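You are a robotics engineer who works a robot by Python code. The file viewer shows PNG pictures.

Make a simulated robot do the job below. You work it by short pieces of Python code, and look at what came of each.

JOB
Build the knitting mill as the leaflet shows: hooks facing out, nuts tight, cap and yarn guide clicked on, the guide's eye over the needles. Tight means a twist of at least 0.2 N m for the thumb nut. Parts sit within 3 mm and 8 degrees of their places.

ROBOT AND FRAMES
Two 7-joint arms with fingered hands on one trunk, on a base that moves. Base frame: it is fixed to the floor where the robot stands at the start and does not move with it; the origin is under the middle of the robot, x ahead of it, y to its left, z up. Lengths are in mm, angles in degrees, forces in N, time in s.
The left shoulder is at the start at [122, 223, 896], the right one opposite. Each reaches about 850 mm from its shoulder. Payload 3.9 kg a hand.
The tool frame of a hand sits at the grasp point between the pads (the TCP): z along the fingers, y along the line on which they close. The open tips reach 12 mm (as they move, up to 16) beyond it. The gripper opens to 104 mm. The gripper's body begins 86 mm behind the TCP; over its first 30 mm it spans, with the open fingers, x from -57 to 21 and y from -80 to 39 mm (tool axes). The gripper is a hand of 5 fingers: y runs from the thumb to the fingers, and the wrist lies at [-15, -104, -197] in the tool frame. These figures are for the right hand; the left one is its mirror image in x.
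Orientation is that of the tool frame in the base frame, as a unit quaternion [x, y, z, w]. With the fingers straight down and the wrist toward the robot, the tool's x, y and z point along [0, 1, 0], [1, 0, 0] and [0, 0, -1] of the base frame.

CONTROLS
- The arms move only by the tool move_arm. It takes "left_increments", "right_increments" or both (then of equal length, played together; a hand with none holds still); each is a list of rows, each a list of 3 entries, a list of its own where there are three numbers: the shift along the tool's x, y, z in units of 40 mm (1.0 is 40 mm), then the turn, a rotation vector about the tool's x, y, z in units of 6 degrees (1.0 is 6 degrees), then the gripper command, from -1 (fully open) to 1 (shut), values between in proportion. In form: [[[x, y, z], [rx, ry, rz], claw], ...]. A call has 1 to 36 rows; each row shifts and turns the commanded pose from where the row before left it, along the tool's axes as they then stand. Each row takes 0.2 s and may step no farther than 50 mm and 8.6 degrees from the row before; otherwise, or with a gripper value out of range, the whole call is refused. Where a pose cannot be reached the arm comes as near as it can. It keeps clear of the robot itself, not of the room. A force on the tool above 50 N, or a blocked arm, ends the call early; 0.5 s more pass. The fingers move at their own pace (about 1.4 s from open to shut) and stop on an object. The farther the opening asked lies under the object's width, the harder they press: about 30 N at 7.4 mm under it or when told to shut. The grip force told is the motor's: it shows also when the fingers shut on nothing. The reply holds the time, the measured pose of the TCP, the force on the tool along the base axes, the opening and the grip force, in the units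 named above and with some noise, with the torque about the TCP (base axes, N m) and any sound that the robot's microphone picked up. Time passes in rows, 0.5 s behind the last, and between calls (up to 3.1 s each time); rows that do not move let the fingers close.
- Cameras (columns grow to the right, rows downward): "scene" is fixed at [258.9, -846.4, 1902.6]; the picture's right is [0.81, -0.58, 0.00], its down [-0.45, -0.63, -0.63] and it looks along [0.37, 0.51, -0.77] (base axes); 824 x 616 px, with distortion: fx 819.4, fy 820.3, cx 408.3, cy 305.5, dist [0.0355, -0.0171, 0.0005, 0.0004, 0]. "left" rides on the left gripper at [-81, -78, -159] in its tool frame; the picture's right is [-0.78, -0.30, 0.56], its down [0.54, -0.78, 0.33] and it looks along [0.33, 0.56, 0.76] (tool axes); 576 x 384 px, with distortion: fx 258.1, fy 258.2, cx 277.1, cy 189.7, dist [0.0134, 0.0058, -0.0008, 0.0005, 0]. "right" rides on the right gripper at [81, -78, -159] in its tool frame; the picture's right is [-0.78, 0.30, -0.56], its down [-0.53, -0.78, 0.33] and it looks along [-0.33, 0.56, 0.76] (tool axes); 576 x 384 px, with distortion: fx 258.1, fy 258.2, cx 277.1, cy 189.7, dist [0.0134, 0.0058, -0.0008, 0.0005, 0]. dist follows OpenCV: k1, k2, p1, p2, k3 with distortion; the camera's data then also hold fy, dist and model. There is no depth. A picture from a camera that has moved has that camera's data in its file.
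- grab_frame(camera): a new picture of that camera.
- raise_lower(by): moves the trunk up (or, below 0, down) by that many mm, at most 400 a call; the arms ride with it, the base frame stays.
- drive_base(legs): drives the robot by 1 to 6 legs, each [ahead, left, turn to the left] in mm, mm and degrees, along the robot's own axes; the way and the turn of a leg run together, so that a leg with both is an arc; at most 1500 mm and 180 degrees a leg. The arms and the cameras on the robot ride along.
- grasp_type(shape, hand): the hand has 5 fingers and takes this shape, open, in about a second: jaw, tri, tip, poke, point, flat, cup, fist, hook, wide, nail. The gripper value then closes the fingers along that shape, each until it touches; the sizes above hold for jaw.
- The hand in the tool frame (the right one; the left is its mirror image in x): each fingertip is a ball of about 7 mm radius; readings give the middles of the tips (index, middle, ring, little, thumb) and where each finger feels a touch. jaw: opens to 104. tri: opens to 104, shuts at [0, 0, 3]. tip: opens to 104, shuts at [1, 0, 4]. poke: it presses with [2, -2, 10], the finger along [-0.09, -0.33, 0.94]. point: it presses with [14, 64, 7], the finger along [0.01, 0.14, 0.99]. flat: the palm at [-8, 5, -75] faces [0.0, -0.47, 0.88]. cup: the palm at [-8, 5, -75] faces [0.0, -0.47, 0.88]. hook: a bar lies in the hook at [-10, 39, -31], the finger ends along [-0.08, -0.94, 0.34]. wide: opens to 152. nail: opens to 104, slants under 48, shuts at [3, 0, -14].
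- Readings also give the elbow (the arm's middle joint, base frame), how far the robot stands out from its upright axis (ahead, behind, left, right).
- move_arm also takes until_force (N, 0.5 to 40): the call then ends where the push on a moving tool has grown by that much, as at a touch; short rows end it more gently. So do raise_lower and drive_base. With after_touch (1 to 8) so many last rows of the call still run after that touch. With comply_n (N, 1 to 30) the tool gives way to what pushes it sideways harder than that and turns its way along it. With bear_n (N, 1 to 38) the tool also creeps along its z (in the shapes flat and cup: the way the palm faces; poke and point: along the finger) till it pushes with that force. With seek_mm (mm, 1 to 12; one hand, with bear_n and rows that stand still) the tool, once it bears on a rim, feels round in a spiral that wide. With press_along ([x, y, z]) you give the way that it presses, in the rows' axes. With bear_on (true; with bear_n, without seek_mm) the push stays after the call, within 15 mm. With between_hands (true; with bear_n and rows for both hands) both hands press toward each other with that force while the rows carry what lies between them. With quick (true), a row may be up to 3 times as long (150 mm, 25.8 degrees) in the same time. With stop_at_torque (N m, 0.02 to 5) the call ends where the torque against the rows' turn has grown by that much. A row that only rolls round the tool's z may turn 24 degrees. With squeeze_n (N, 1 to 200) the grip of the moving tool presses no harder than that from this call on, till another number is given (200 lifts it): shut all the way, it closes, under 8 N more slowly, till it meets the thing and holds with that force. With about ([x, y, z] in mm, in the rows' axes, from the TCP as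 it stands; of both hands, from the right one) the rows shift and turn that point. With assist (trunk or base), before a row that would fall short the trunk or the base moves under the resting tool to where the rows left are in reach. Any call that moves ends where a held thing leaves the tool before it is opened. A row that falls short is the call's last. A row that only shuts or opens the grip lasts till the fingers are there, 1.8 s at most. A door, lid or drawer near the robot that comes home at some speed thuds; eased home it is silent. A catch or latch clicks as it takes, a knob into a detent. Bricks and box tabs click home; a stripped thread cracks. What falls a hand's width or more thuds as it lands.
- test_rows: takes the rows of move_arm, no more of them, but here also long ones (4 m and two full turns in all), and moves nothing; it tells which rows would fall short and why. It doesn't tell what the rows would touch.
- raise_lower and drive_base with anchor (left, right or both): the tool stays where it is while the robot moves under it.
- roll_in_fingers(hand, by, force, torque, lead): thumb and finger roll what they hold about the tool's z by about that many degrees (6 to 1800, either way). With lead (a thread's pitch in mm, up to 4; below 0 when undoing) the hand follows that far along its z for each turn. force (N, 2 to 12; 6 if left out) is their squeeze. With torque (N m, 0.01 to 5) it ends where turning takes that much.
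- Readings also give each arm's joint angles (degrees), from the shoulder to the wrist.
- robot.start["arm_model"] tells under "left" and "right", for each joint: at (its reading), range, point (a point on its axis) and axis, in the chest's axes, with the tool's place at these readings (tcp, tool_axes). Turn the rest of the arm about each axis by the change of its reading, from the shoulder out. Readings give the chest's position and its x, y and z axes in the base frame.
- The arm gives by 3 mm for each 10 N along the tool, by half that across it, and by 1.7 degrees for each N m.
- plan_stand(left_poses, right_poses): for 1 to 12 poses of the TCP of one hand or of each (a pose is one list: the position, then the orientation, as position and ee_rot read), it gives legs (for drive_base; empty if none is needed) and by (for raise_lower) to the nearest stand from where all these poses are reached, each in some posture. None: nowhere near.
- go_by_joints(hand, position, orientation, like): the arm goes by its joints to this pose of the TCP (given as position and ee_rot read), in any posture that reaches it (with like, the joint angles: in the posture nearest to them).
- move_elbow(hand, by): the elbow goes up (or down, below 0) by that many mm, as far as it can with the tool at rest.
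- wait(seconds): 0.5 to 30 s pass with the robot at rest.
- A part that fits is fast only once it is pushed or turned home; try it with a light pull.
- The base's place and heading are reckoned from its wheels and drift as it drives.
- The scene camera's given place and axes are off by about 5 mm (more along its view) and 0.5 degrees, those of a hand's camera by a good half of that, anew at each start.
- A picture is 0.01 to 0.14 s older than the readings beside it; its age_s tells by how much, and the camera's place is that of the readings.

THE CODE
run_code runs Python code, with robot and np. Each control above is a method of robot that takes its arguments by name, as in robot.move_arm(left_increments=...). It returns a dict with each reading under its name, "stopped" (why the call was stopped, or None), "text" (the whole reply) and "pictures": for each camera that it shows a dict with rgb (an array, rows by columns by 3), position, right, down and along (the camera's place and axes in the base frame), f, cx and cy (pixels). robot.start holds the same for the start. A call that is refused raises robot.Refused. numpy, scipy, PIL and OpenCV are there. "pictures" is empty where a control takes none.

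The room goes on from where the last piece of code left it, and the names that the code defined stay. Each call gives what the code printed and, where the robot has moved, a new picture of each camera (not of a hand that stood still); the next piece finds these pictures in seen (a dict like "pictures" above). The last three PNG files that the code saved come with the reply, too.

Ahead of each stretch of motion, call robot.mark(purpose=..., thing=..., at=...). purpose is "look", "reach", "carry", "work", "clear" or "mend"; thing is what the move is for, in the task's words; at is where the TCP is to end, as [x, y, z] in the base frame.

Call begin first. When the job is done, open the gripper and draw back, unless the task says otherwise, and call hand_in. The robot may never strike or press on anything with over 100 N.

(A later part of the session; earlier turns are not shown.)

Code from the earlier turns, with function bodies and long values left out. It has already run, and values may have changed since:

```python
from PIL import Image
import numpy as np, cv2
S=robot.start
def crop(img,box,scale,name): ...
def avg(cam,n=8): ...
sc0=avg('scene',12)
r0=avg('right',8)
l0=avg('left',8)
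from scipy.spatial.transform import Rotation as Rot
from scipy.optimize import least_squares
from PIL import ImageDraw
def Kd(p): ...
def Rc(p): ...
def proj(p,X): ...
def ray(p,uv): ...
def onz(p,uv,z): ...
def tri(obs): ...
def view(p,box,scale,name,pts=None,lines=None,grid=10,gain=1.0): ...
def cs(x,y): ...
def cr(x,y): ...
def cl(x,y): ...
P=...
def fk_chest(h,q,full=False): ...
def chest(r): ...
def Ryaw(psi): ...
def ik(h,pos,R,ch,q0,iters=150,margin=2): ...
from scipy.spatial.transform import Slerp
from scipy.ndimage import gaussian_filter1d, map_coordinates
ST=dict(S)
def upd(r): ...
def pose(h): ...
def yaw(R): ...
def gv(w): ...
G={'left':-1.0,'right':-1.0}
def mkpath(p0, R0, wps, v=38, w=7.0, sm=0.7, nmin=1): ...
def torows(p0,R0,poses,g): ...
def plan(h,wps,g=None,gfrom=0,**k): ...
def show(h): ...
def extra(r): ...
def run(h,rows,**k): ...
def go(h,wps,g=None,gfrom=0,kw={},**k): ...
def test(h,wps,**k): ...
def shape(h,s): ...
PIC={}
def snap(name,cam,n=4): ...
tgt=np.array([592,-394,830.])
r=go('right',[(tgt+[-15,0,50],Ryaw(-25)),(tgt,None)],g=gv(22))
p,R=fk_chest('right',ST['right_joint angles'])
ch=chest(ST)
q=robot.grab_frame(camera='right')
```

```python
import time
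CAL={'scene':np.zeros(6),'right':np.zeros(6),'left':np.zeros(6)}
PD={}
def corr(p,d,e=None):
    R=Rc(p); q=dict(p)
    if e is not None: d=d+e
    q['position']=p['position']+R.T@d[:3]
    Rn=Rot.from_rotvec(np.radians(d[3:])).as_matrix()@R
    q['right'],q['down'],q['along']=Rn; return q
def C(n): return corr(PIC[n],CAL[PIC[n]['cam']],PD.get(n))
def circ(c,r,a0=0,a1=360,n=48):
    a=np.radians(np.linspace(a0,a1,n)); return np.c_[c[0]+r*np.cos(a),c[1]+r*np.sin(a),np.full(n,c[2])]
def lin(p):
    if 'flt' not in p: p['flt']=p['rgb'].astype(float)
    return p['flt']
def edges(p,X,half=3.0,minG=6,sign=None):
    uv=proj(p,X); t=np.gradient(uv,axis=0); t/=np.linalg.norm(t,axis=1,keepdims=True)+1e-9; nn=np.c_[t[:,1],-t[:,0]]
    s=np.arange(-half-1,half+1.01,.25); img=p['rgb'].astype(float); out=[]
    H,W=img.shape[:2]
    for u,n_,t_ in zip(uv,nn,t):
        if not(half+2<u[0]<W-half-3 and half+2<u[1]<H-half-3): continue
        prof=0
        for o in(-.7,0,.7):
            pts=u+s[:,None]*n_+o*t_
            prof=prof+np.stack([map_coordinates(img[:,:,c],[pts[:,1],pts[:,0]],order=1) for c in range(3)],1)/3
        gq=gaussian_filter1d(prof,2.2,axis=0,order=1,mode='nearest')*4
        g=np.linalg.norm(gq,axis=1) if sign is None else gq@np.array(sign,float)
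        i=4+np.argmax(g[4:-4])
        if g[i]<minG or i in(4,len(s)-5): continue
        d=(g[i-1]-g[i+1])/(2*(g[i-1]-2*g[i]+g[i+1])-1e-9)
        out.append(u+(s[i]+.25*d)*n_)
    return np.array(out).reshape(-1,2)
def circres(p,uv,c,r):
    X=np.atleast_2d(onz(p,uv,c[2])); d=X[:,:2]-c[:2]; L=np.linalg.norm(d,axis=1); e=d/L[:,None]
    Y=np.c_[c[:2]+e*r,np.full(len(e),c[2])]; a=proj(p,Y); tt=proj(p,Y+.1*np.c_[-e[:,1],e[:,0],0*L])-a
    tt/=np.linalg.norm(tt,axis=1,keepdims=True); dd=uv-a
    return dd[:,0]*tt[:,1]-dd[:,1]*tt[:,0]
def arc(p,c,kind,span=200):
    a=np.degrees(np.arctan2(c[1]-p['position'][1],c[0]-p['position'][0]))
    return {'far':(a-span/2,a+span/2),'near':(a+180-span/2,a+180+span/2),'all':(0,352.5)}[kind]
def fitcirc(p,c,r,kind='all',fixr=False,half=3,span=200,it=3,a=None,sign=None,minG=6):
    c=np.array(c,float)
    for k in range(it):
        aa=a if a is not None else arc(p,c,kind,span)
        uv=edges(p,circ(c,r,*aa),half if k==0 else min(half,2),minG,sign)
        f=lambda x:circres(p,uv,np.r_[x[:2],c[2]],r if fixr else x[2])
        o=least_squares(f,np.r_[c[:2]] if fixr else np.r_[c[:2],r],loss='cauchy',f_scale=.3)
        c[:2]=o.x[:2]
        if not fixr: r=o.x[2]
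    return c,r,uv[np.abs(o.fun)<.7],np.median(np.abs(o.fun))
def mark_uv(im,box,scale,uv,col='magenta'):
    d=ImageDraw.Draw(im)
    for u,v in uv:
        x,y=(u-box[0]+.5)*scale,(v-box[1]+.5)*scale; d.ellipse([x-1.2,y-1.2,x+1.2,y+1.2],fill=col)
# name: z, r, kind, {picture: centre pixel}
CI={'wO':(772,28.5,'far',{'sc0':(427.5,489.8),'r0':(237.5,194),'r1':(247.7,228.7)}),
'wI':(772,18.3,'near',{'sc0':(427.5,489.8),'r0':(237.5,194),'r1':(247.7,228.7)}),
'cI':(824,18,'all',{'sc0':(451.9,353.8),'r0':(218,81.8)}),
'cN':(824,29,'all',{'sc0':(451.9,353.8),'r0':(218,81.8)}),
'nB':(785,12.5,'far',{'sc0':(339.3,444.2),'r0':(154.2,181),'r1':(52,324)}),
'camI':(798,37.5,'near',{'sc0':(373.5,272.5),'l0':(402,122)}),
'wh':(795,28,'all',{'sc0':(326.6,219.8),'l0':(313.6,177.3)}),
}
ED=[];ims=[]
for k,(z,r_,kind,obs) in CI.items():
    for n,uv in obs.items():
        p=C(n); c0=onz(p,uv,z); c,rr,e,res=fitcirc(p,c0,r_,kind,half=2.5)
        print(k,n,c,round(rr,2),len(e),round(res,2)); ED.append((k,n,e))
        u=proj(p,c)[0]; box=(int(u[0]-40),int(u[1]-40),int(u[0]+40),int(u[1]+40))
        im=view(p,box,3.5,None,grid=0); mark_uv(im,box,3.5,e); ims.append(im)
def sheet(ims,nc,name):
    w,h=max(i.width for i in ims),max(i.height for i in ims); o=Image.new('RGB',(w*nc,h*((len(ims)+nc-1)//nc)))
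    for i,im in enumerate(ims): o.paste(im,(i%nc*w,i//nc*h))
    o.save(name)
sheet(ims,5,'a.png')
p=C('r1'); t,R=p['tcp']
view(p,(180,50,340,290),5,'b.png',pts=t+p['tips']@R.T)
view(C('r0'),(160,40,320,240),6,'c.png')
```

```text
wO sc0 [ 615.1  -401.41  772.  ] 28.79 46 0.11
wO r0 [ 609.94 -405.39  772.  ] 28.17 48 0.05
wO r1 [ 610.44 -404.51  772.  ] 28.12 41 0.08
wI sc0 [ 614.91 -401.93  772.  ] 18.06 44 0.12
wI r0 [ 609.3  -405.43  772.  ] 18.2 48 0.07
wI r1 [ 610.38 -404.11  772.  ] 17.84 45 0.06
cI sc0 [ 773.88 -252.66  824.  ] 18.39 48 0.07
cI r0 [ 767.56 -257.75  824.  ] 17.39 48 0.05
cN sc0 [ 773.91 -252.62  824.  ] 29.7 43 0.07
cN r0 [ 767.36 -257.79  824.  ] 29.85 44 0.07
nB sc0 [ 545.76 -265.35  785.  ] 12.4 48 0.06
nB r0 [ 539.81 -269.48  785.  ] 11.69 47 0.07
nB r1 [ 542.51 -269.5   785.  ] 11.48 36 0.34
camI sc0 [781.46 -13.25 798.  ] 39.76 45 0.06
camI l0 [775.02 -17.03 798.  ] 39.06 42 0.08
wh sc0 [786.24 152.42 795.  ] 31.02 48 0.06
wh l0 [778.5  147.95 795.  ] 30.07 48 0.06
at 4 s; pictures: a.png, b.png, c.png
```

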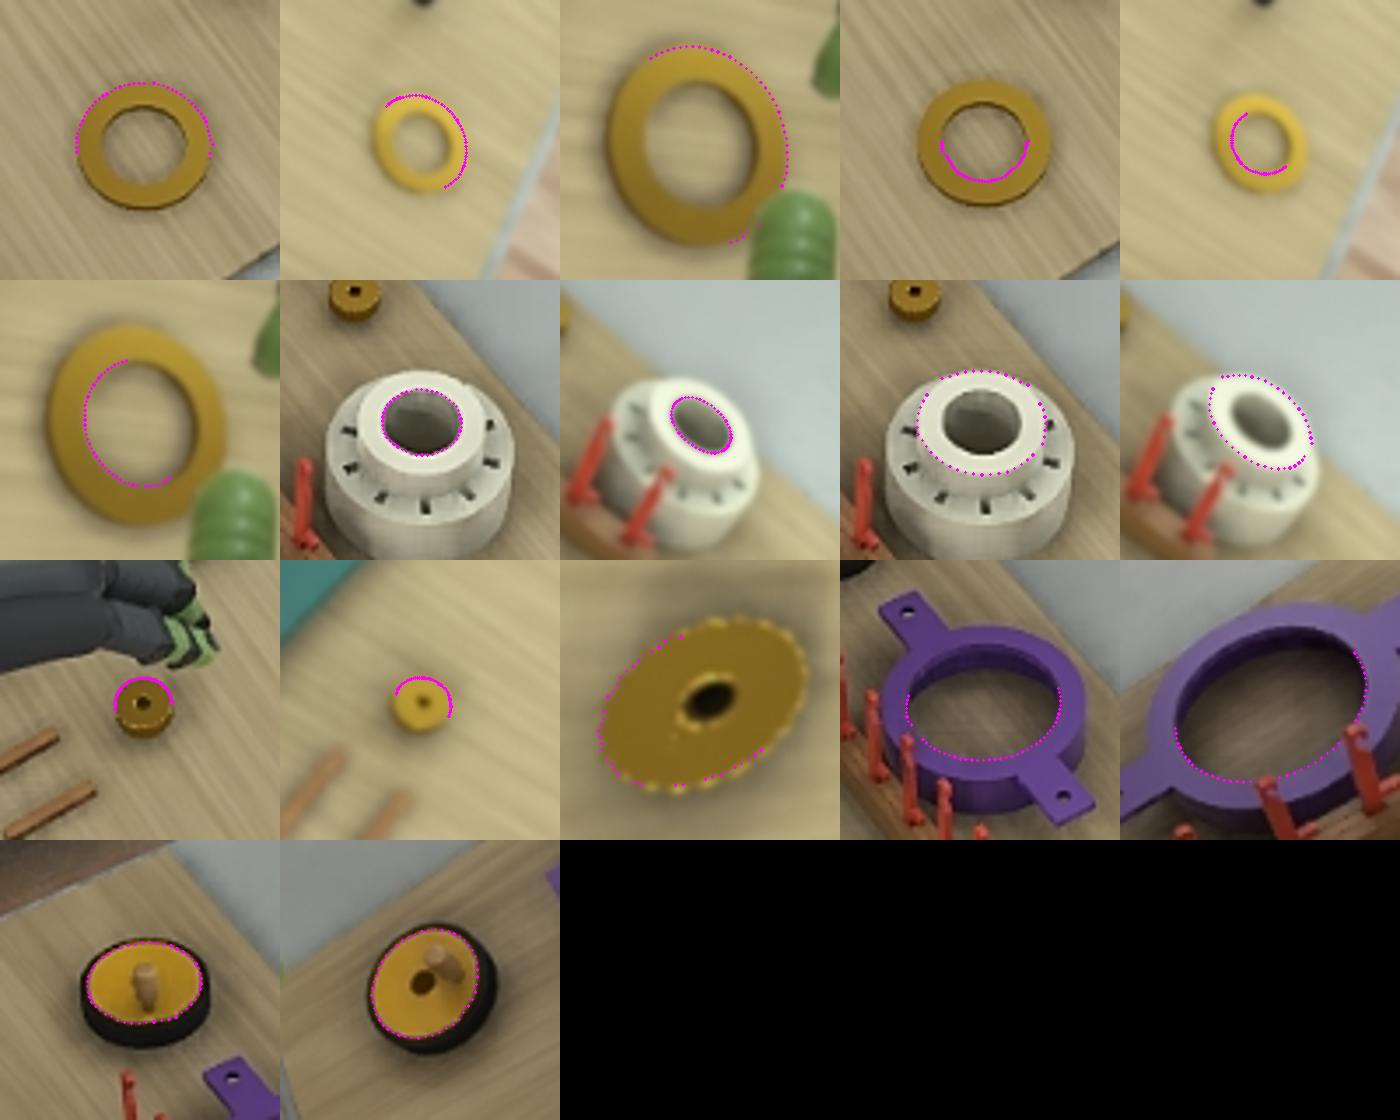

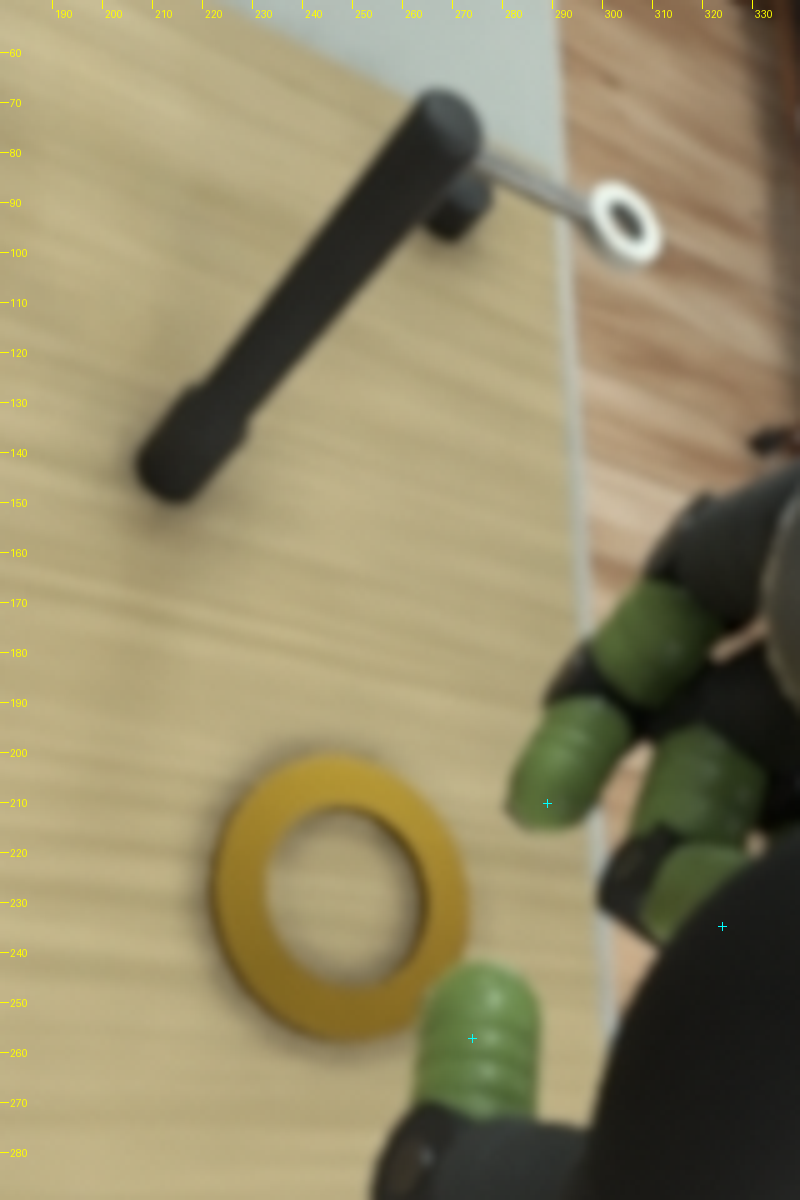

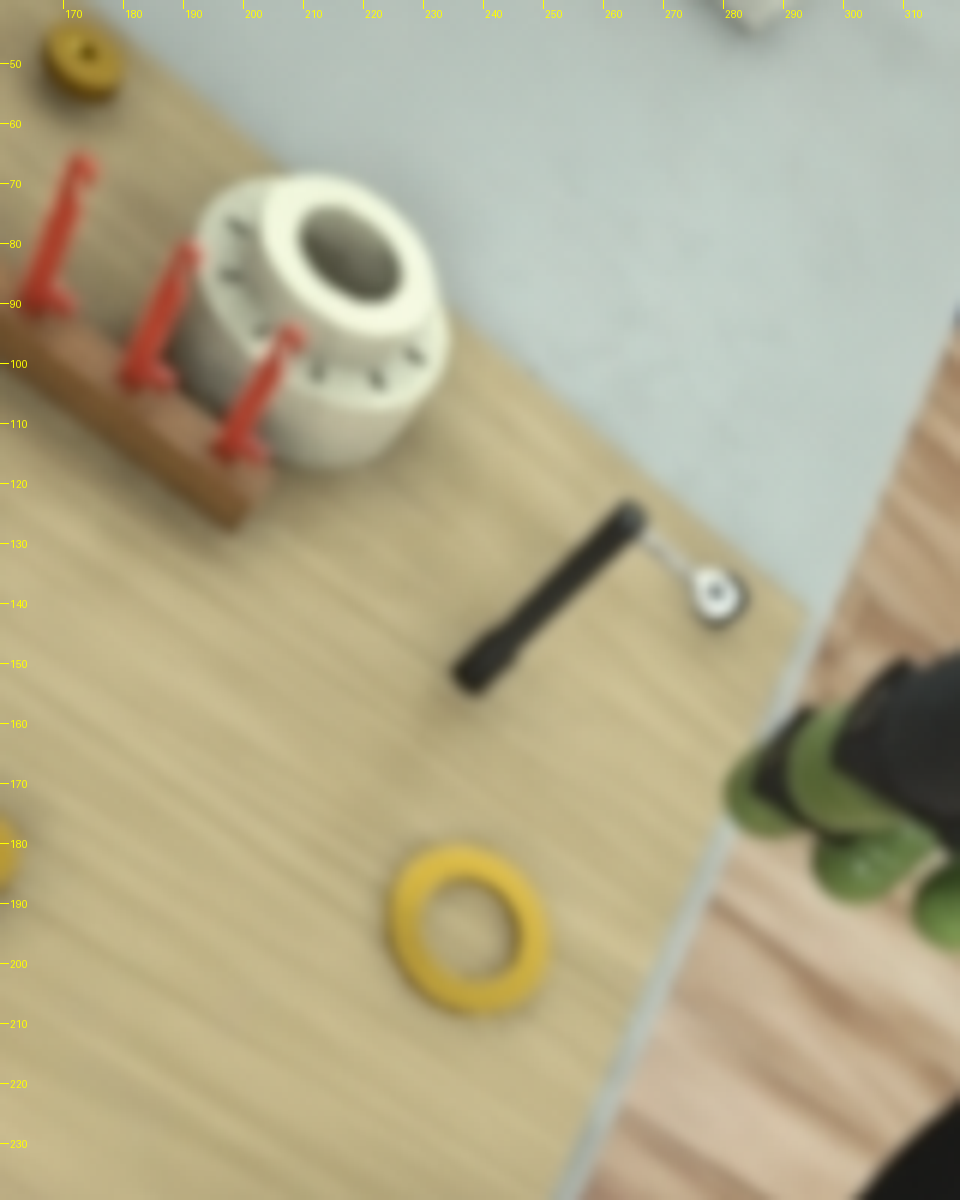

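```python
def vz(box,scale,x,y): return (box[0]+x/scale-.5,box[1]+y/scale-.5)
PO=[] # (name,pic,uv,sigma)
nm={id(sc0):'sc0',id(r0):'r0',id(l0):'l0'}
for k in ['nutA','studFar','studFarB','camHoleR','camHoleL','sp1','sp2','guideTop','eye']:
    for p,uv in P[k]: PO.append((k,nm[id(p)],np.array(uv),.5 if k in('nutA','camHoleR','camHoleL','eye') else .8))
PO+=[('eye','r1',np.array(vz((180,50),5,626,220)),.4),('guideTop','r1',np.array(vz((180,50),5,447,125)),.8),
('nB','r1',np.array((51.5,324.1)),.4),('nB','r0',np.array(vz((0,0),6,930,1089)),.4),('nB','sc0',np.array(vz((275,420),10,649,247)),.4)]
CEN={'wO':'w','wI':'w','cI':'c','cN':'c','camI':'cam','wh':'wh'}
ED=[e for e in ED if e[0]!='nB']
RAD={'wO':28,'wI':18,'cI':18,'cN':29.5,'camI':39,'wh':30}
PT={k:tri([(PIC[n],uv) for kk,n,uv,s in PO if kk==k])[0] for k in set(o[0] for o in PO)}
PT.update(w=np.array([610,-404,772.]),c=np.array([768,-257,824.]),cam=np.array([775,-17,798.]),wh=np.array([778,148,795.]))
EXTRA=[]  # priors: functions of (PT,RAD) giving residuals
def BA(verbose=True):
    pics=sorted(set([o[1] for o in PO]+[e[1] for e in ED])); hp=[n for n in pics if PIC[n]['cam']!='scene']
    pk=sorted(set([o[0] for o in PO]+[CEN[e[0]] for e in ED])); rk=sorted(set(e[0] for e in ED)); cams=['scene','right','left']
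    x0=np.concatenate([CAL[c] for c in cams]+[PD.get(n,np.zeros(6)) for n in hp]+[PT[k] for k in pk]+[[RAD[k] for k in rk]]+[np.zeros(len(ED))])
    def un(x):
        cal={c:x[6*i:6*i+6] for i,c in enumerate(cams)}; o=18
        pd={n:x[o+6*i:o+6*i+6] for i,n in enumerate(hp)}; o+=6*len(hp)
        pt={k:x[o+3*i:o+3*i+3] for i,k in enumerate(pk)}; o+=3*len(pk)
        rd={k:x[o+i] for i,k in enumerate(rk)}; o+=len(rk)
        return cal,pd,pt,rd,x[o:]
    sub=[e[2][np.linspace(0,len(e[2])-1,min(10,len(e[2]))).astype(int)] for e in ED]
    def f(x,det=False):
        cal,pd,pt,rd,b=un(x); cp={n:corr(PIC[n],cal[PIC[n]['cam']],pd.get(n)) for n in pics}; R=[];D=[]
        for k,n,uv,s in PO:
            e=proj(cp[n],pt[k])[0]-uv; R.append(e/s); D.append((k,n,e))
        for (k,n,_),uv,bb in zip(ED,sub,b):
            mmpx=np.linalg.norm(pt[CEN[k]]-cp[n]['position'])/cp[n]['f']
            e=circres(cp[n],uv,pt[CEN[k]],rd[k]+bb*mmpx); R.append(e/.35); D.append((k,n,np.array([np.sqrt(np.mean(e**2)),bb])))
        R.append(b/.2)
        R.append(cal['scene']/[4,4,8,.4,.4,.4])
        for c in cams[1:]: R.append(cal[c]/[2,2,3,.25,.25,.25])
        for n in hp: R.append(pd[n]/[.3,.3,.3,.06,.06,.06])
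        for g in EXTRA: R.append(np.atleast_1d(g({**PT,**pt},{**RAD,**rd})))
        return D if det else np.concatenate(R)
    o=least_squares(f,x0,loss='soft_l1',f_scale=1.5,max_nfev=15)
    cal,pd,pt,rd,b=un(o.x); CAL.update(cal);PD.update(pd);PT.update(pt);RAD.update(rd)
    sd=un(np.sqrt(np.diag(np.linalg.pinv(o.jac.T@o.jac))))
    print('cost',round(o.cost,1),len(o.fun))
    for c in cams: print(c,CAL[c],'+-',sd[0][c])
    if verbose:
        for k in pk: print(k,PT[k],'+-',sd[2][k])
        print({k:round(v,2) for k,v in rd.items()})
        for n in hp: print(n,PD[n])
        for k,n,e in f(o.x,True):
            if np.abs(e).max()>.5: print('  res',k,n,e)
BA()
```

```text
cost 52.9 244
scene [ 0.24  0.16 -0.06  0.19  0.1   0.04] +- [3.47 3.43 4.09 0.15 0.16 0.2 ]
right [ 0.22 -0.14 -0.68 -0.13  0.05  0.01] +- [1.76 1.55 1.94 0.16 0.15 0.2 ]
left [ 0.03  0.07 -0.22 -0.09  0.05  0.01] +- [1.8  1.68 2.47 0.22 0.22 0.18]
c [ 768.41 -256.27  824.98] +- [1.8  1.67 2.74]
cam [775.77 -17.33 797.92] +- [2.45 2.06 3.33]
camHoleL [777.79  56.9  802.63] +- [2.96 2.45 4.13]
camHoleR [774.49 -92.25 797.19] +- [2.53 2.   3.37]
eye [ 696.36 -399.83  875.32] +- [1.67 1.62 2.35]
guideTop [ 697.74 -365.52  876.2 ] +- [1.93 1.68 2.53]
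nB [ 542.18 -269.99  787.81] +- [1.62 1.66 3.47]
nutA [ 811.46 -150.16  782.34] +- [2.57 2.   3.42]
sp1 [561.23 194.38 839.68] +- [ 2.67  6.3  13.29]
sp2 [505.23 198.73 835.46] +- [ 2.53  6.04 12.91]
studFar [617.03 -88.62 849.33] +- [1.96 1.9  3.  ]
studFarB [617.07 -88.09 786.54] +- [2.08 1.99 3.39]
w [ 610.86 -404.31  772.01] +- [1.51 1.58 2.73]
wh [779.54 147.72 794.99] +- [3.18 2.81 4.36]
{'cI': np.float64(17.99), 'cN': np.float64(29.69), 'camI': np.float64(39.2), 'wI': np.float64(18.16), 'wO': np.float64(28.44), 'wh': np.float64(30.45)}
l0 [ 0.01  0.02 -0.06 -0.01  0.   -0.  ]
r0 [ 0.01 -0.12  0.14 -0.01 -0.   -0.05]
r1 [ 0.05  0.08 -0.35  0.    0.    0.05]
  res studFar sc0 [ 0.89 -0.41]
  res studFar r0 [ 0.78 -0.06]
  res studFar l0 [0.08 0.63]
  res studFarB sc0 [1.21 0.3 ]
  res studFarB r0 [ 0.43 -1.03]
  res studFarB l0 [0.22 0.55]
  res camHoleR sc0 [0.65 0.3 ]
  res camHoleL sc0 [ 0.19 -0.8 ]
  res camHoleL l0 [-0.51 -0.36]
  res sp1 sc0 [ 1.17 -2.69]
  res sp2 sc0 [ 2.66 -2.74]
  res sp2 l0 [0.23 1.06]
  res guideTop sc0 [0.06 1.35]
  res guideTop r0 [-0.28  0.97]
  res eye sc0 [-0.11  1.02]
  res nB r0 [ 1.78 -0.63]
  res nB sc0 [ 0.79 -0.35]
at 4 s; pictures: none, as the robot has not moved
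```

```python
class O: pass
def gn(f,x0,it=5,fs=1.5,h=1e-3,**k):
    x=np.array(x0,float)
    for i in range(it):
        r=f(x); J=np.stack([(f(x+h*e)-r)/h for e in np.eye(len(x))],1)
        for j in range(4):
            rr=r if j==0 else r+J@dx
            w=(1+(rr/fs)**2)**-.25 if (i>0 or j>1) else np.ones(len(r))
            dx=-np.linalg.lstsq(J*w[:,None],r*w,rcond=None)[0]
        x=x+dx
        if np.abs(dx).max()<5e-3: break
    o=O(); o.x=x; o.fun=f(x); o.jac=J*w[:,None]; o.cost=.5*np.sum(o.fun**2); return o
_ls=least_squares
def BA2(verbose=True):
    global least_squares
    least_squares=lambda f,x0,**k: gn(f,x0)
    try: BA(verbose)
    finally: least_squares=_ls
t0=time.time(); BA2(); print(time.time()-t0)
```

```text
cost 19.8 244
scene [-0.69  0.95 -3.59  0.33 -0.07  0.01] +- [3.4  3.33 3.5  0.15 0.15 0.19]
right [ 0.19 -0.48  1.41  0.22  0.03 -0.01] +- [1.73 1.53 1.82 0.14 0.15 0.19]
left [-0.15  0.89 -1.15  0.06  0.01 -0.03] +- [1.78 1.69 2.38 0.2  0.21 0.17]
c [ 770.51 -259.11  818.95] +- [1.73 1.58 2.48]
cam [779.01 -18.11 789.82] +- [2.22 2.   2.88]
camHoleL [781.18  57.27 791.95] +- [2.62 2.29 3.43]
camHoleR [775.89 -94.09 791.31] +- [2.25 1.92 2.95]
eye [ 698.05 -402.83  871.76] +- [1.64 1.51 2.22]
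guideTop [ 699.24 -368.09  872.84] +- [1.9  1.58 2.39]
nB [ 542.46 -270.41  777.54] +- [1.55 1.55 2.63]
nutA [ 813.07 -152.58  776.31] +- [2.32 1.91 3.03]
sp1 [562.42 204.62 817.  ] +- [2.33 3.56 5.34]
sp2 [503.05 207.64 815.57] +- [2.24 3.31 4.87]
studFar [616.87 -90.32 845.02] +- [1.85 1.81 2.78]
studFarB [616.87 -89.8  780.99] +- [1.94 1.89 3.08]
w [ 611.74 -407.87  765.86] +- [1.49 1.43 2.44]
wh [785.81 151.8  781.77] +- [2.74 2.55 3.47]
{'cI': np.float64(18.08), 'cN': np.float64(29.87), 'camI': np.float64(39.8), 'wI': np.float64(18.4), 'wO': np.float64(28.85), 'wh': np.float64(31.24)}
l0 [-0.    0.02 -0.01  0.    0.   -0.  ]
r0 [ 0.01  0.01  0.04  0.01 -0.    0.  ]
r1 [-0.   -0.02 -0.03 -0.    0.   -0.  ]
  res studFar sc0 [-0.04 -0.66]
3.04103684425354
at 4 s; pictures: none, as the robot has not moved
```

```python
R=Ryaw(-25); c=PT['w']
tgt=c-23.6*R[:,1]-2*R[:,0]; tgt[2]=764
robot.mark(purpose='reach',thing='washer',at=tgt.tolist())
r=go('right',[(tgt+[0,0,25],R),(tgt,R,15)],v=25)
print(tgt, ST['right_fingertips'])
p=snap('r2','right'); t,R_=p['tcp']; print(R_.T@(p['position']-t))
view(C('r2'),(200,140,360,320),6,'a.png',lines=[circ(c,RAD['wO']),circ(c,RAD['wI'])],pts=t+p['tips']@R_.T)
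snap('sc2','scene'); view(C('sc2'),(380,440,470,530),10,'b.png',pts=t+p['tips']@R_.T)
```

```text
right pos [ 592.3 -401.3  762.7] yaw -25.0 tilt 0.3 F [-0.4, 0.2, 0.2] T [-0.01, -0.04, 0.0] w 22.1 grip 0.1 q [122.5, 73.4, -88.0, 109.2, -116.5, 80.5, -118.5] stop None
  >> right joints allow a turn about the tool's z of: [150.0, -40.0]
[ 589.51 -399.71  764.  ] [[2.0, 18.9, -13.5], [-8.6, -3.7, -46.2], [-25.0, -6.8, -55.4], [-36.2, -8.1, -62.3], [2.1, -19.1, -14.1]]
[  80.65  -78.59 -159.88]
at 6 s; pictures: scene, right, a.png, b.png
```

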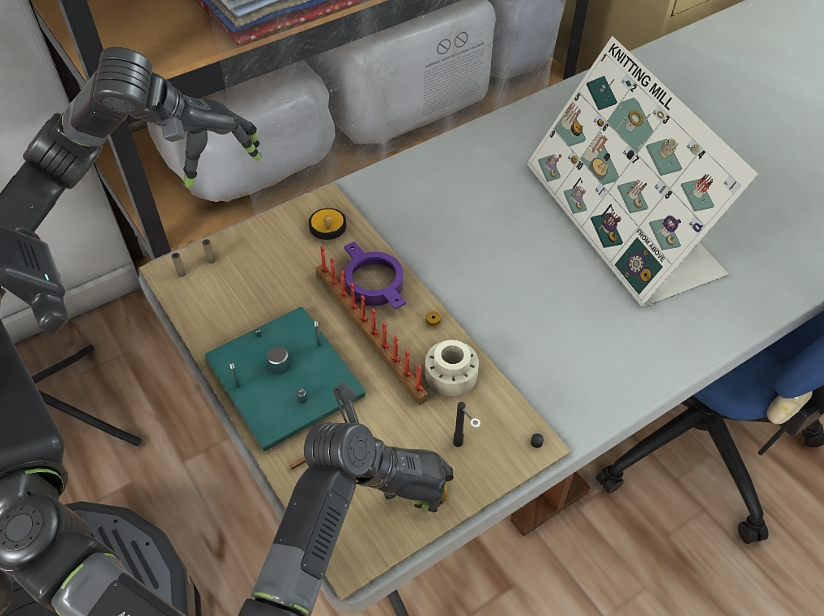

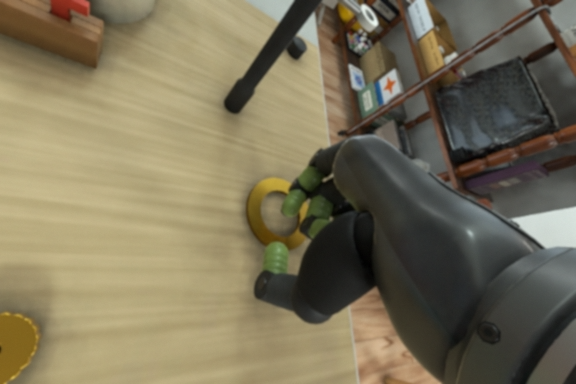

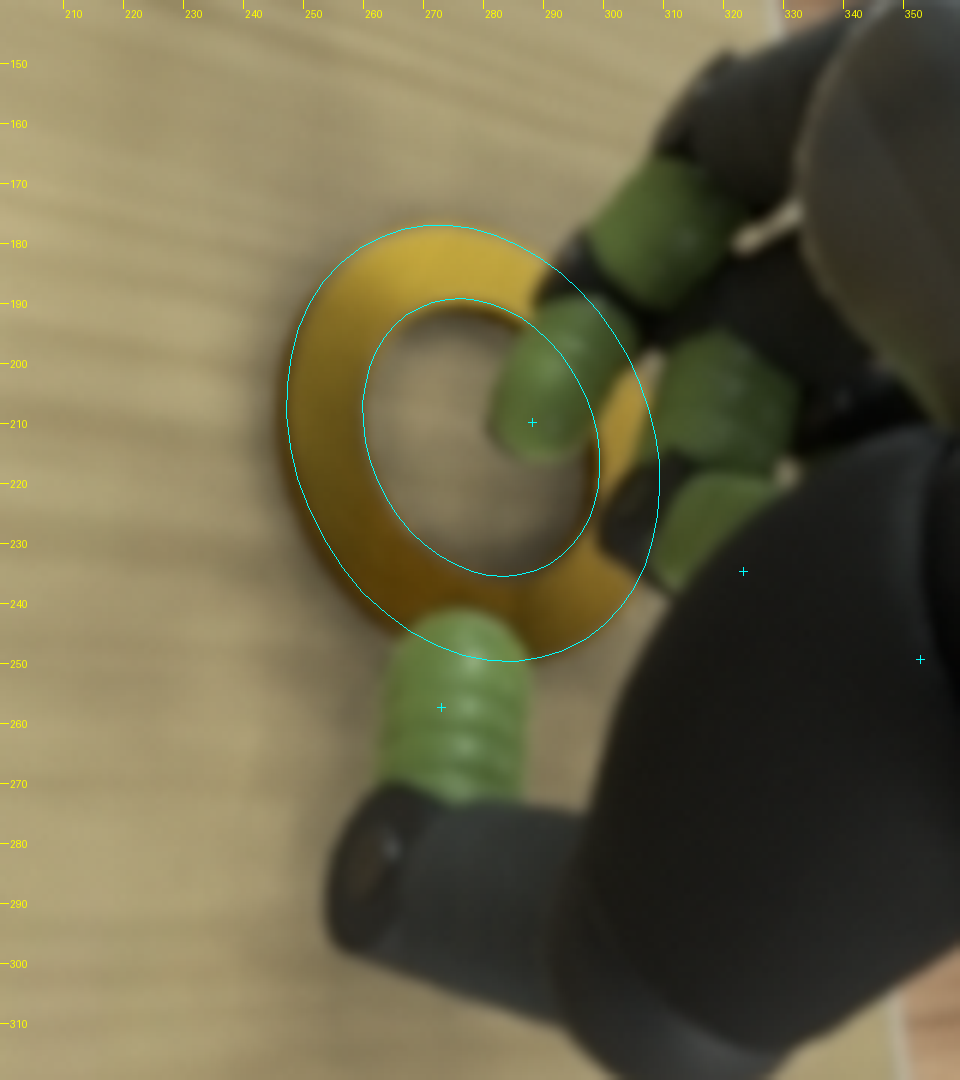

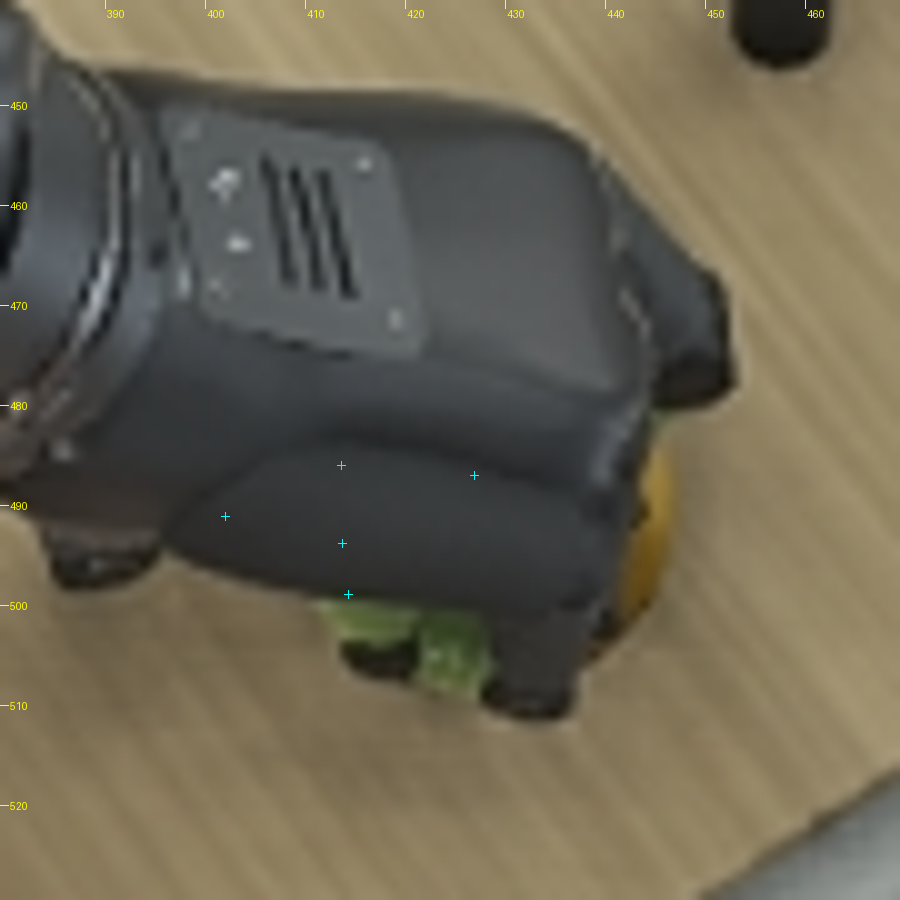

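```python
p=C('r2')
for k,kind in(('wO','far'),('wI','near')):
    aa=(-20,100) if k=='wO' else (50,190)
    cc,rr,e,res=fitcirc(p,PT['w'],RAD[k],a=aa,fixr=True,half=2); print(k,cc,len(e),res); ED.append((k,'r2',e))
t,R_=pose('right')
d=R_.T@(np.r_[tgt[:2],t[2]-2]-t)
print(d)
r=run('right',[[(d/40).tolist(),[0,0,0],G['right']]]+[[[0,0,0],[0,0,0],G['right']]]*6,bear_n=3)
print(r['text'])
```

```text
wO [ 611.54 -408.45  765.86] 30 0.06100036780032312
wI [ 611.06 -407.98  765.86] 48 0.08974505526771553
[ 0.26 -3.21  2.  ]
right pos [ 588.9 -399.2  752.3] yaw -25.0 tilt 0.3 F [-0.7, -0.6, 0.0] T [-0.03, -0.01, 0.0] w 22.1 grip 0.0 q [121.4, 73.9, -88.5, 110.3, -117.5, 79.6, -117.3] stop None
  >> left_mean force: [-0.2, 0.2, 0.05] | right_mean force: [-0.03, 0.09, -0.18] | right joints allow a turn about the tool's z of: [310.0, -40.0]
time: 7.5
left_position: [598.5, 135.7, 1020.0]
left_ee_rot: [0.707, 0.707, -0.001, -0.002]
left_wrist_force: [1.1, -0.4, 0.1]
left_mean force: [-0.2, 0.2, 0.05]
left_wrist_torque: [-0.01, 0.01, -0.02]
left_gripper_width: 103.8
left_finger_force: 0.1
left_shape: jaw
left_fingertips: [[-6.2, 58.0, 3.0], [11.6, 58.9, 4.3], [28.7, 59.7, 0.0], [43.7, 57.2, -18.6], [0.2, -58.9, 1.8]]
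left_joint angles: [132.1, 24.7, -52.9, 83.7, 68.0, -115.6, 48.4]
left_elbow: [408.5, 345.3, 1002.9]
right_position: [588.9, -399.2, 752.3]
right_ee_rot: [0.843, 0.537, 0.002, -0.001]
right_wrist_force: [-0.7, -0.6, 0.0]
right_mean force: [-0.03, 0.09, -0.18]
right_wrist_torque: [-0.03, -0.01, 0.0]
right_gripper_width: 22.1
right_finger_force: 0.0
right_shape: nail
right_fingertips: [[2.0, 18.9, -13.5], [-8.6, -3.7, -46.2], [-25.0, -6.8, -55.4], [-36.2, -8.1, -62.3], [2.1, -19.1, -14.1]]
right_joint angles: [121.4, 73.9, -88.5, 110.3, -117.5, 79.6, -117.3]
right_elbow: [232.1, -533.3, 911.4]
right joints allow a turn about the tool's z of: [310.0, -40.0]
trunk travel left (down, up): [-50.0, 341.0]
robot x, y, heading: [-1.9, -1.9, -0.3]
stands out: [675.0, 457.0, 425.0, 600.0]
chest position: [89.3, -1.3, 909.7]
chest axes: [[0.9149, 0.0005, -0.4036], [0.0, 1.0, 0.0012], [0.4036, -0.0011, 0.9149]]
at 7 s; pictures: scene, right
```

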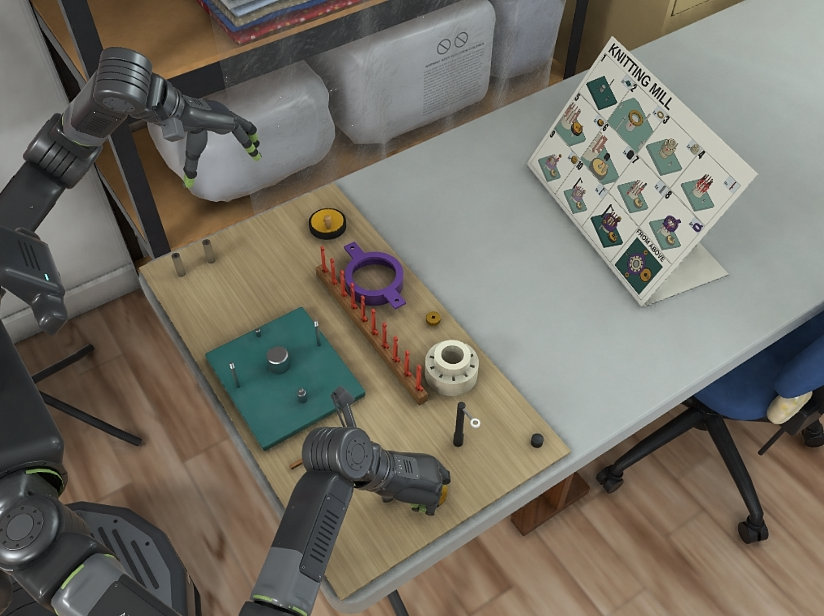

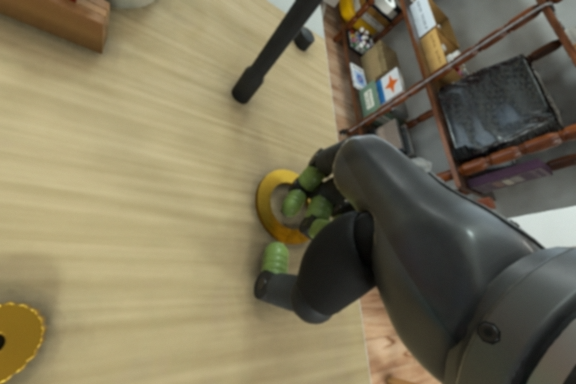

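```python
p=snap('r3','right'); t,R_=p['tcp']; print(R_.T@(p['position']-t), p['position'])
view(C('r3'),(200,140,360,320),6,'a.png',lines=[circ(c,RAD['wO']),circ(c,RAD['wI'])],pts=t+p['tips']@R_.T)
```

```text
[  80.25  -78.51 -159.78] [ 551.3 -293.9  912.4]
at 7 s; pictures: a.png
```

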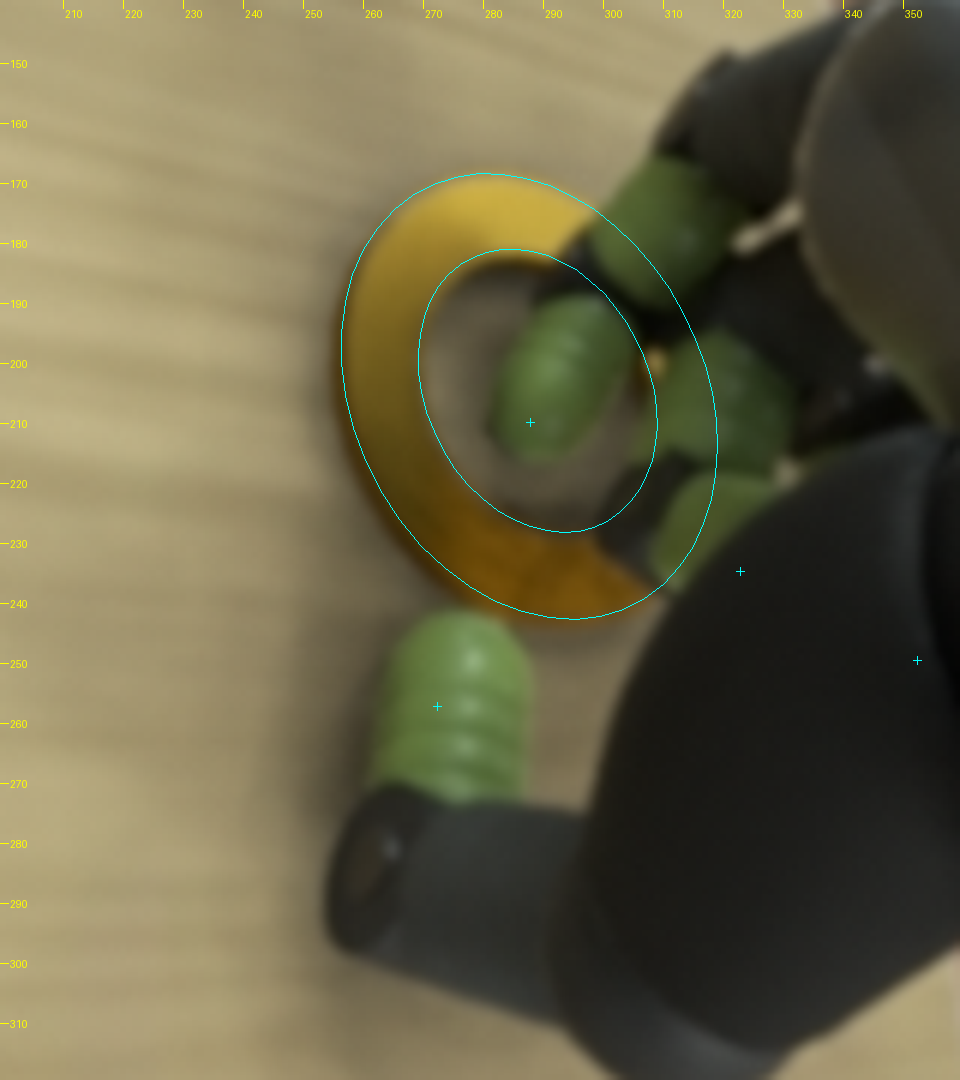

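```python
def still(h,n,g=None): return [[[0,0,0],[0,0,0],G[h] if g is None else g]]*n
r=run('right',still('right',5),bear_n=3)
print(ST['right_fingertips'])
```

```text
right pos [ 589.  -400.7  751.2] yaw -25.0 tilt 0.5 F [-0.5, -1.0, 3.9] T [0.01, -0.02, -0.02] w 22.0 grip 0.1 q [121.1, 73.9, -88.4, 110.2, -117.7, 79.3, -117.2] stop None
  >> left_mean force: [0.1, 0.17, 0.14] | right_mean force: [-0.14, -0.06, 2.74] | right_touch: [[5.8, 14.2, -7.1], -, -, -, [2.2, -17.6, -7.8]] | right joints allow a turn about the tool's z of: [310.0, -40.0]
[[2.8, 18.2, -14.0], [-8.6, -3.7, -46.2], [-25.0, -6.8, -55.4], [-36.2, -8.1, -62.3], [2.1, -19.1, -14.1]]
at 9 s; pictures: scene
```

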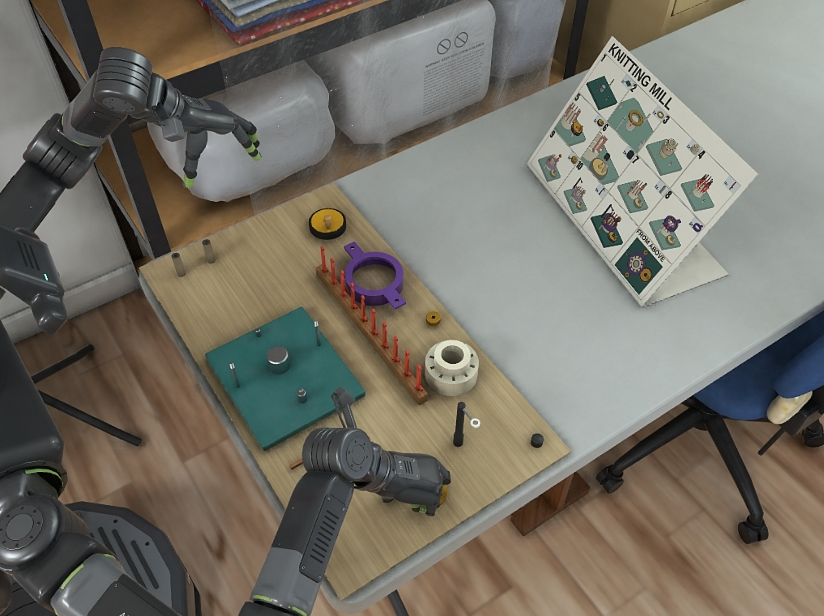

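```python
r=run('right',still('right',3,1.0),bear_n=3,squeeze_n=5)
print(ST['right_fingertips'])
p=snap('r4','right'); t,R_=p['tcp']
view(C('r4'),(220,150,340,290),6,'a.png',lines=[circ(c,RAD['wO']),circ(c,RAD['wI'])],pts=t+p['tips']@R_.T)
if ST['right_gripper_width']>4:
    robot.mark(purpose='carry',thing='washer',at=(t+[0,0,32]).tolist())
    r=run('right',[[[0,0,-.2],[0,0,0],1.0]]*4)
    print(ST['right_fingertips'])
    p=snap('r5','right'); t,R_=p['tcp']
    view(C('r5'),(220,150,340,290),6,'b.png',pts=t+p['tips']@R_.T)
```

```text
right pos [ 589.8 -400.5  752.7] yaw -25.0 tilt 0.5 F [0.9, -0.3, 2.2] T [0.01, 0.01, -0.02] w 6.3 grip 4.7 q [121.2, 73.9, -88.4, 110.2, -117.7, 79.4, -117.2] stop None
  >> left_mean force: [0.2, -0.24, 0.03] | right_mean force: [1.92, -1.03, 3.58] | right_touch: [[5.8, 5.9, -8.1], -, -, -, [0.8, -5.9, -10.3]] | right joints allow a turn about the tool's z of: [310.0, -40.0]
[[3.7, 9.0, -12.7], [-8.7, -3.9, -47.3], [-25.0, -6.8, -55.4], [-36.2, -8.1, -62.3], [2.3, -13.4, -15.0]]
right pos [ 588.2 -399.7  784.5] yaw -24.9 tilt 0.3 F [0.1, -0.6, -0.9] T [0.04, -0.01, 0.0] w 4.3 grip 4.8 q [124.0, 72.9, -85.7, 108.8, -114.7, 83.7, -119.8] stop None
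  >> right_touch: [[0.1, 2.4, -7.9], -, -, -, [-1.0, -7.6, -6.9]] | right joints allow a turn about the tool's z of: [140.0, -40.0]
[[3.9, 8.3, -13.0], [-9.6, -2.8, -56.7], [-25.4, -5.8, -63.1], [-37.0, -5.3, -69.2], [2.7, -11.7, -15.4]]
at 11 s; pictures: scene, right, a.png, b.png
```

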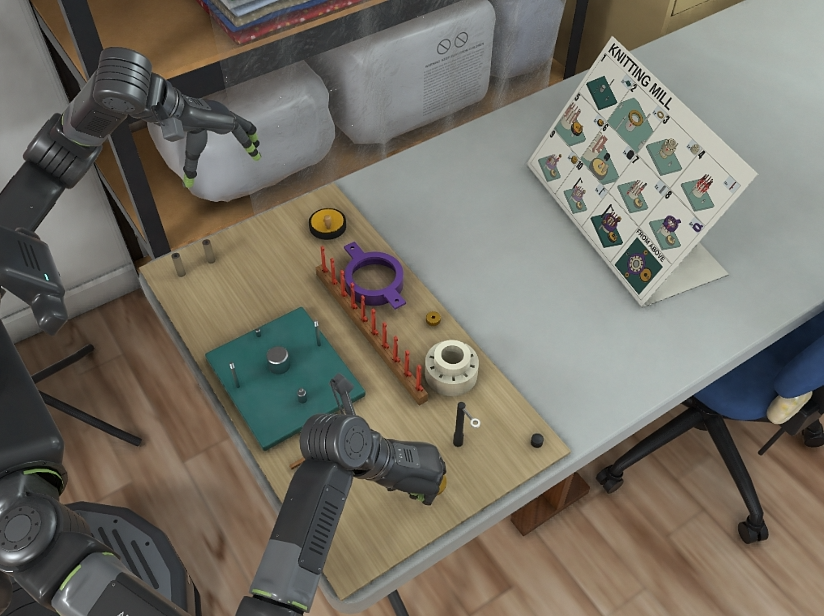

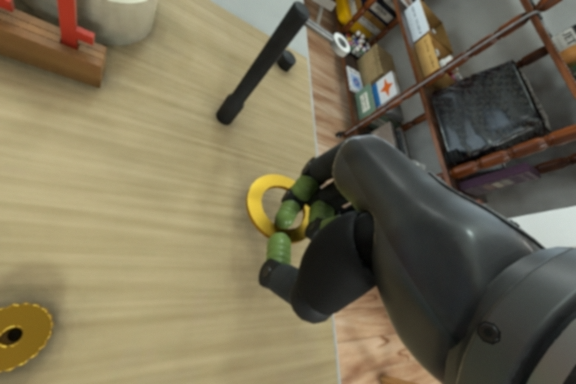

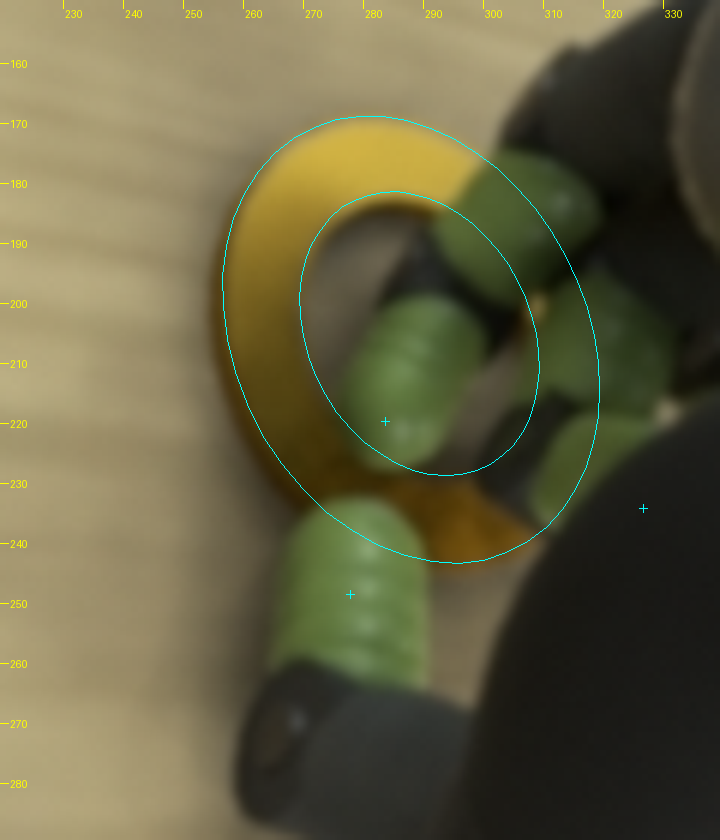

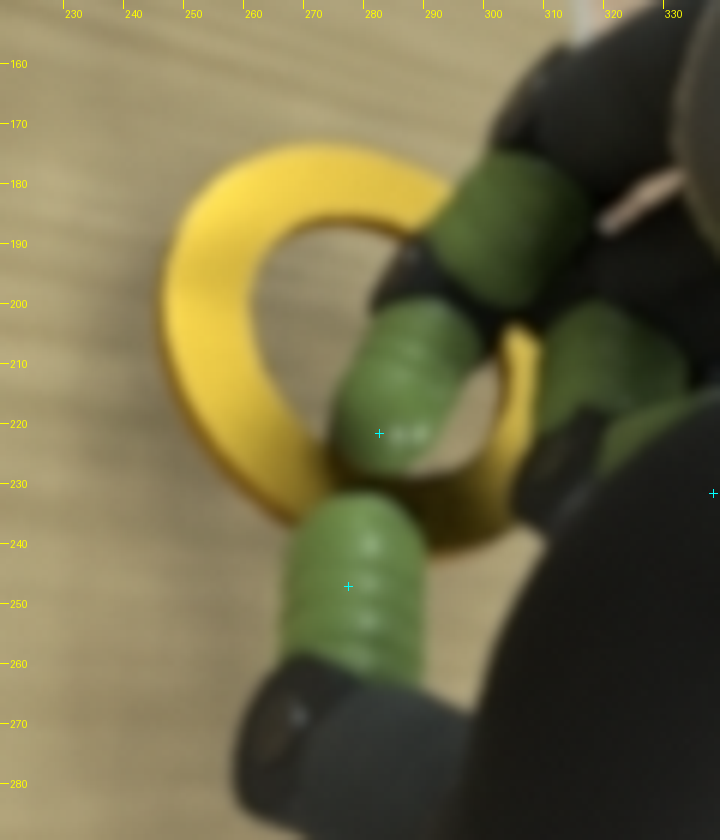

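```python
def meanM(h):
    Ms=[Rc(p)@p['tcp'][1] for p in PIC.values() if p['cam']==h]
    u,s,vt=np.linalg.svd(np.mean(Ms,0)); return u@vt
MM={'right':meanM('right')}; print(np.array2string(MM['right'],precision=4))
for n,p in PIC.items():
    if p['cam']=='right':
        Rt=Rc(p).T@MM['right']; print(n,Rt.T@(p['position']-p['tcp'][0]),np.degrees(Rot.from_matrix(Rt.T@p['tcp'][1]).as_rotvec()))
ZT=758.7
EXTRA[:]=[lambda pt,rd:(pt['w'][2]-(ZT+3.2))/.7]
BA2(False); print(PT['w'],RAD)
def circ3(c,n,r,a0=0,a1=360,k=48):
    n=np.array(n,float);n/=np.linalg.norm(n); e1=np.array([1,0,0.])-n[0]*n; e1/=np.linalg.norm(e1); e2=np.cross(n,e1)
    a=np.radians(np.linspace(a0,a1,k)); return c+r*(np.cos(a)[:,None]*e1+np.sin(a)[:,None]*e2)
def curveres(p,uv,X):
    U=proj(p,X); a=U[:-1]; d=U[1:]-a; L=np.linalg.norm(d,axis=1)+1e-9; d=d/L[:,None]
    w=uv[:,None,:]-a[None]; s=np.clip((w*d).sum(2),0,L); e=w-s[...,None]*d; D=np.linalg.norm(e,axis=2); i=D.argmin(1); j=np.arange(len(uv))
    return w[j,i,0]*d[i,1]-w[j,i,1]*d[i,0]
def fitwasher(n,x0,arcs):
    p=C(n); x=np.array(x0,float)
    for half in(4,2.5,2):
        E=[edges(p,circ3(x[:3],[x[3],x[4],1],RAD[k],a0,a1,30),half) for k,a0,a1 in arcs]
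        f=lambda x:np.concatenate([curveres(p,e,circ3(x[:3],[x[3],x[4],1],RAD[k],0,360,120)) for e,(k,_,_) in zip(E,arcs)])
        o=least_squares(f,x,loss='cauchy',f_scale=.3,x_scale=[1,1,1,.02,.02]); x=o.x
    return x,E,np.median(abs(o.fun))
p=C('r5'); t,R_=p['tcp']
for tl in(0,.2,.4):
    c0=onz(p,(281,206.5),t[2]+10-tl*23)
    x,E,res=fitwasher('r5',np.r_[c0,tl*R_[0,1],tl*R_[1,1]],[('wO',-10,150),('wI',60,150),('wI',-10,60),('wI',215,270),('wO',195,230)])
    nrm=np.r_[x[3:],1]/np.linalg.norm(np.r_[x[3:],1]); print(x,res,'tool:',R_.T@(x[:3]-t),R_.T@nrm,np.degrees(np.arccos(nrm[2])))
box=(220,150,340,290)
im=view(p,box,7,None,lines=[circ3(x[:3],nrm,RAD[k]) for k in('wO','wI')]); mark_uv(im,box,7,np.concatenate(E)); im.save('a.png')
```

```text
[[-0.7762  0.2954 -0.557 ]
 [-0.5343 -0.7771  0.3326]
 [-0.3346  0.5558  0.761 ]]
r0 [  80.26  -78.85 -158.79] [-0.15 -0.02  0.03]
r1 [  81.19  -78.54 -159.58] [ 0.04  0.04 -0.  ]
r2 [  80.83  -78.41 -159.88] [ 0.08 -0.08 -0.03]
r3 [  80.4   -78.2  -159.85] [ 0.06 -0.01  0.1 ]
r4 [  81.45  -79.02 -158.98] [ 0.05  0.09 -0.06]
r5 [  81.62  -78.22 -159.82] [-0.09 -0.03 -0.03]
cost 24.7 273
scene [-0.01  1.32 -2.73  0.41 -0.06 -0.04] +- [3.37 3.33 3.36 0.15 0.15 0.19]
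right [-1.55  0.01  4.    0.33  0.02 -0.01] +- [1.4  1.45 1.37 0.13 0.13 0.18]
left [ 0.85  1.22  0.71  0.12 -0.08 -0.07] +- [1.78 1.69 2.21 0.2  0.21 0.17]
[ 611.77 -408.35  762.27] {'wO': np.float64(28.943069325085943), 'wI': np.float64(18.5772462238928), 'cI': np.float64(18.09296294938786), 'cN': np.float64(29.884932491002175), 'camI': np.float64(39.861520578757506), 'wh': np.float64(31.28751039537698)}
[ 611.67 -405.01  789.67    0.19    0.13] 0.2133558475231799 tool: [ 5.09 23.53 -5.14] [ 0.19  0.12 -0.97] 12.936042424070473
[ 611.67 -405.02  789.66    0.19    0.13] 0.2179848674151588 tool: [ 5.09 23.53 -5.12] [ 0.19  0.12 -0.97] 12.908986740106752
[ 611.72 -405.08  789.56    0.19    0.13] 0.20680145900227712 tool: [ 5.04 23.6  -5.03] [ 0.19  0.12 -0.97] 12.864624783860235
at 11 s; pictures: a.png
```

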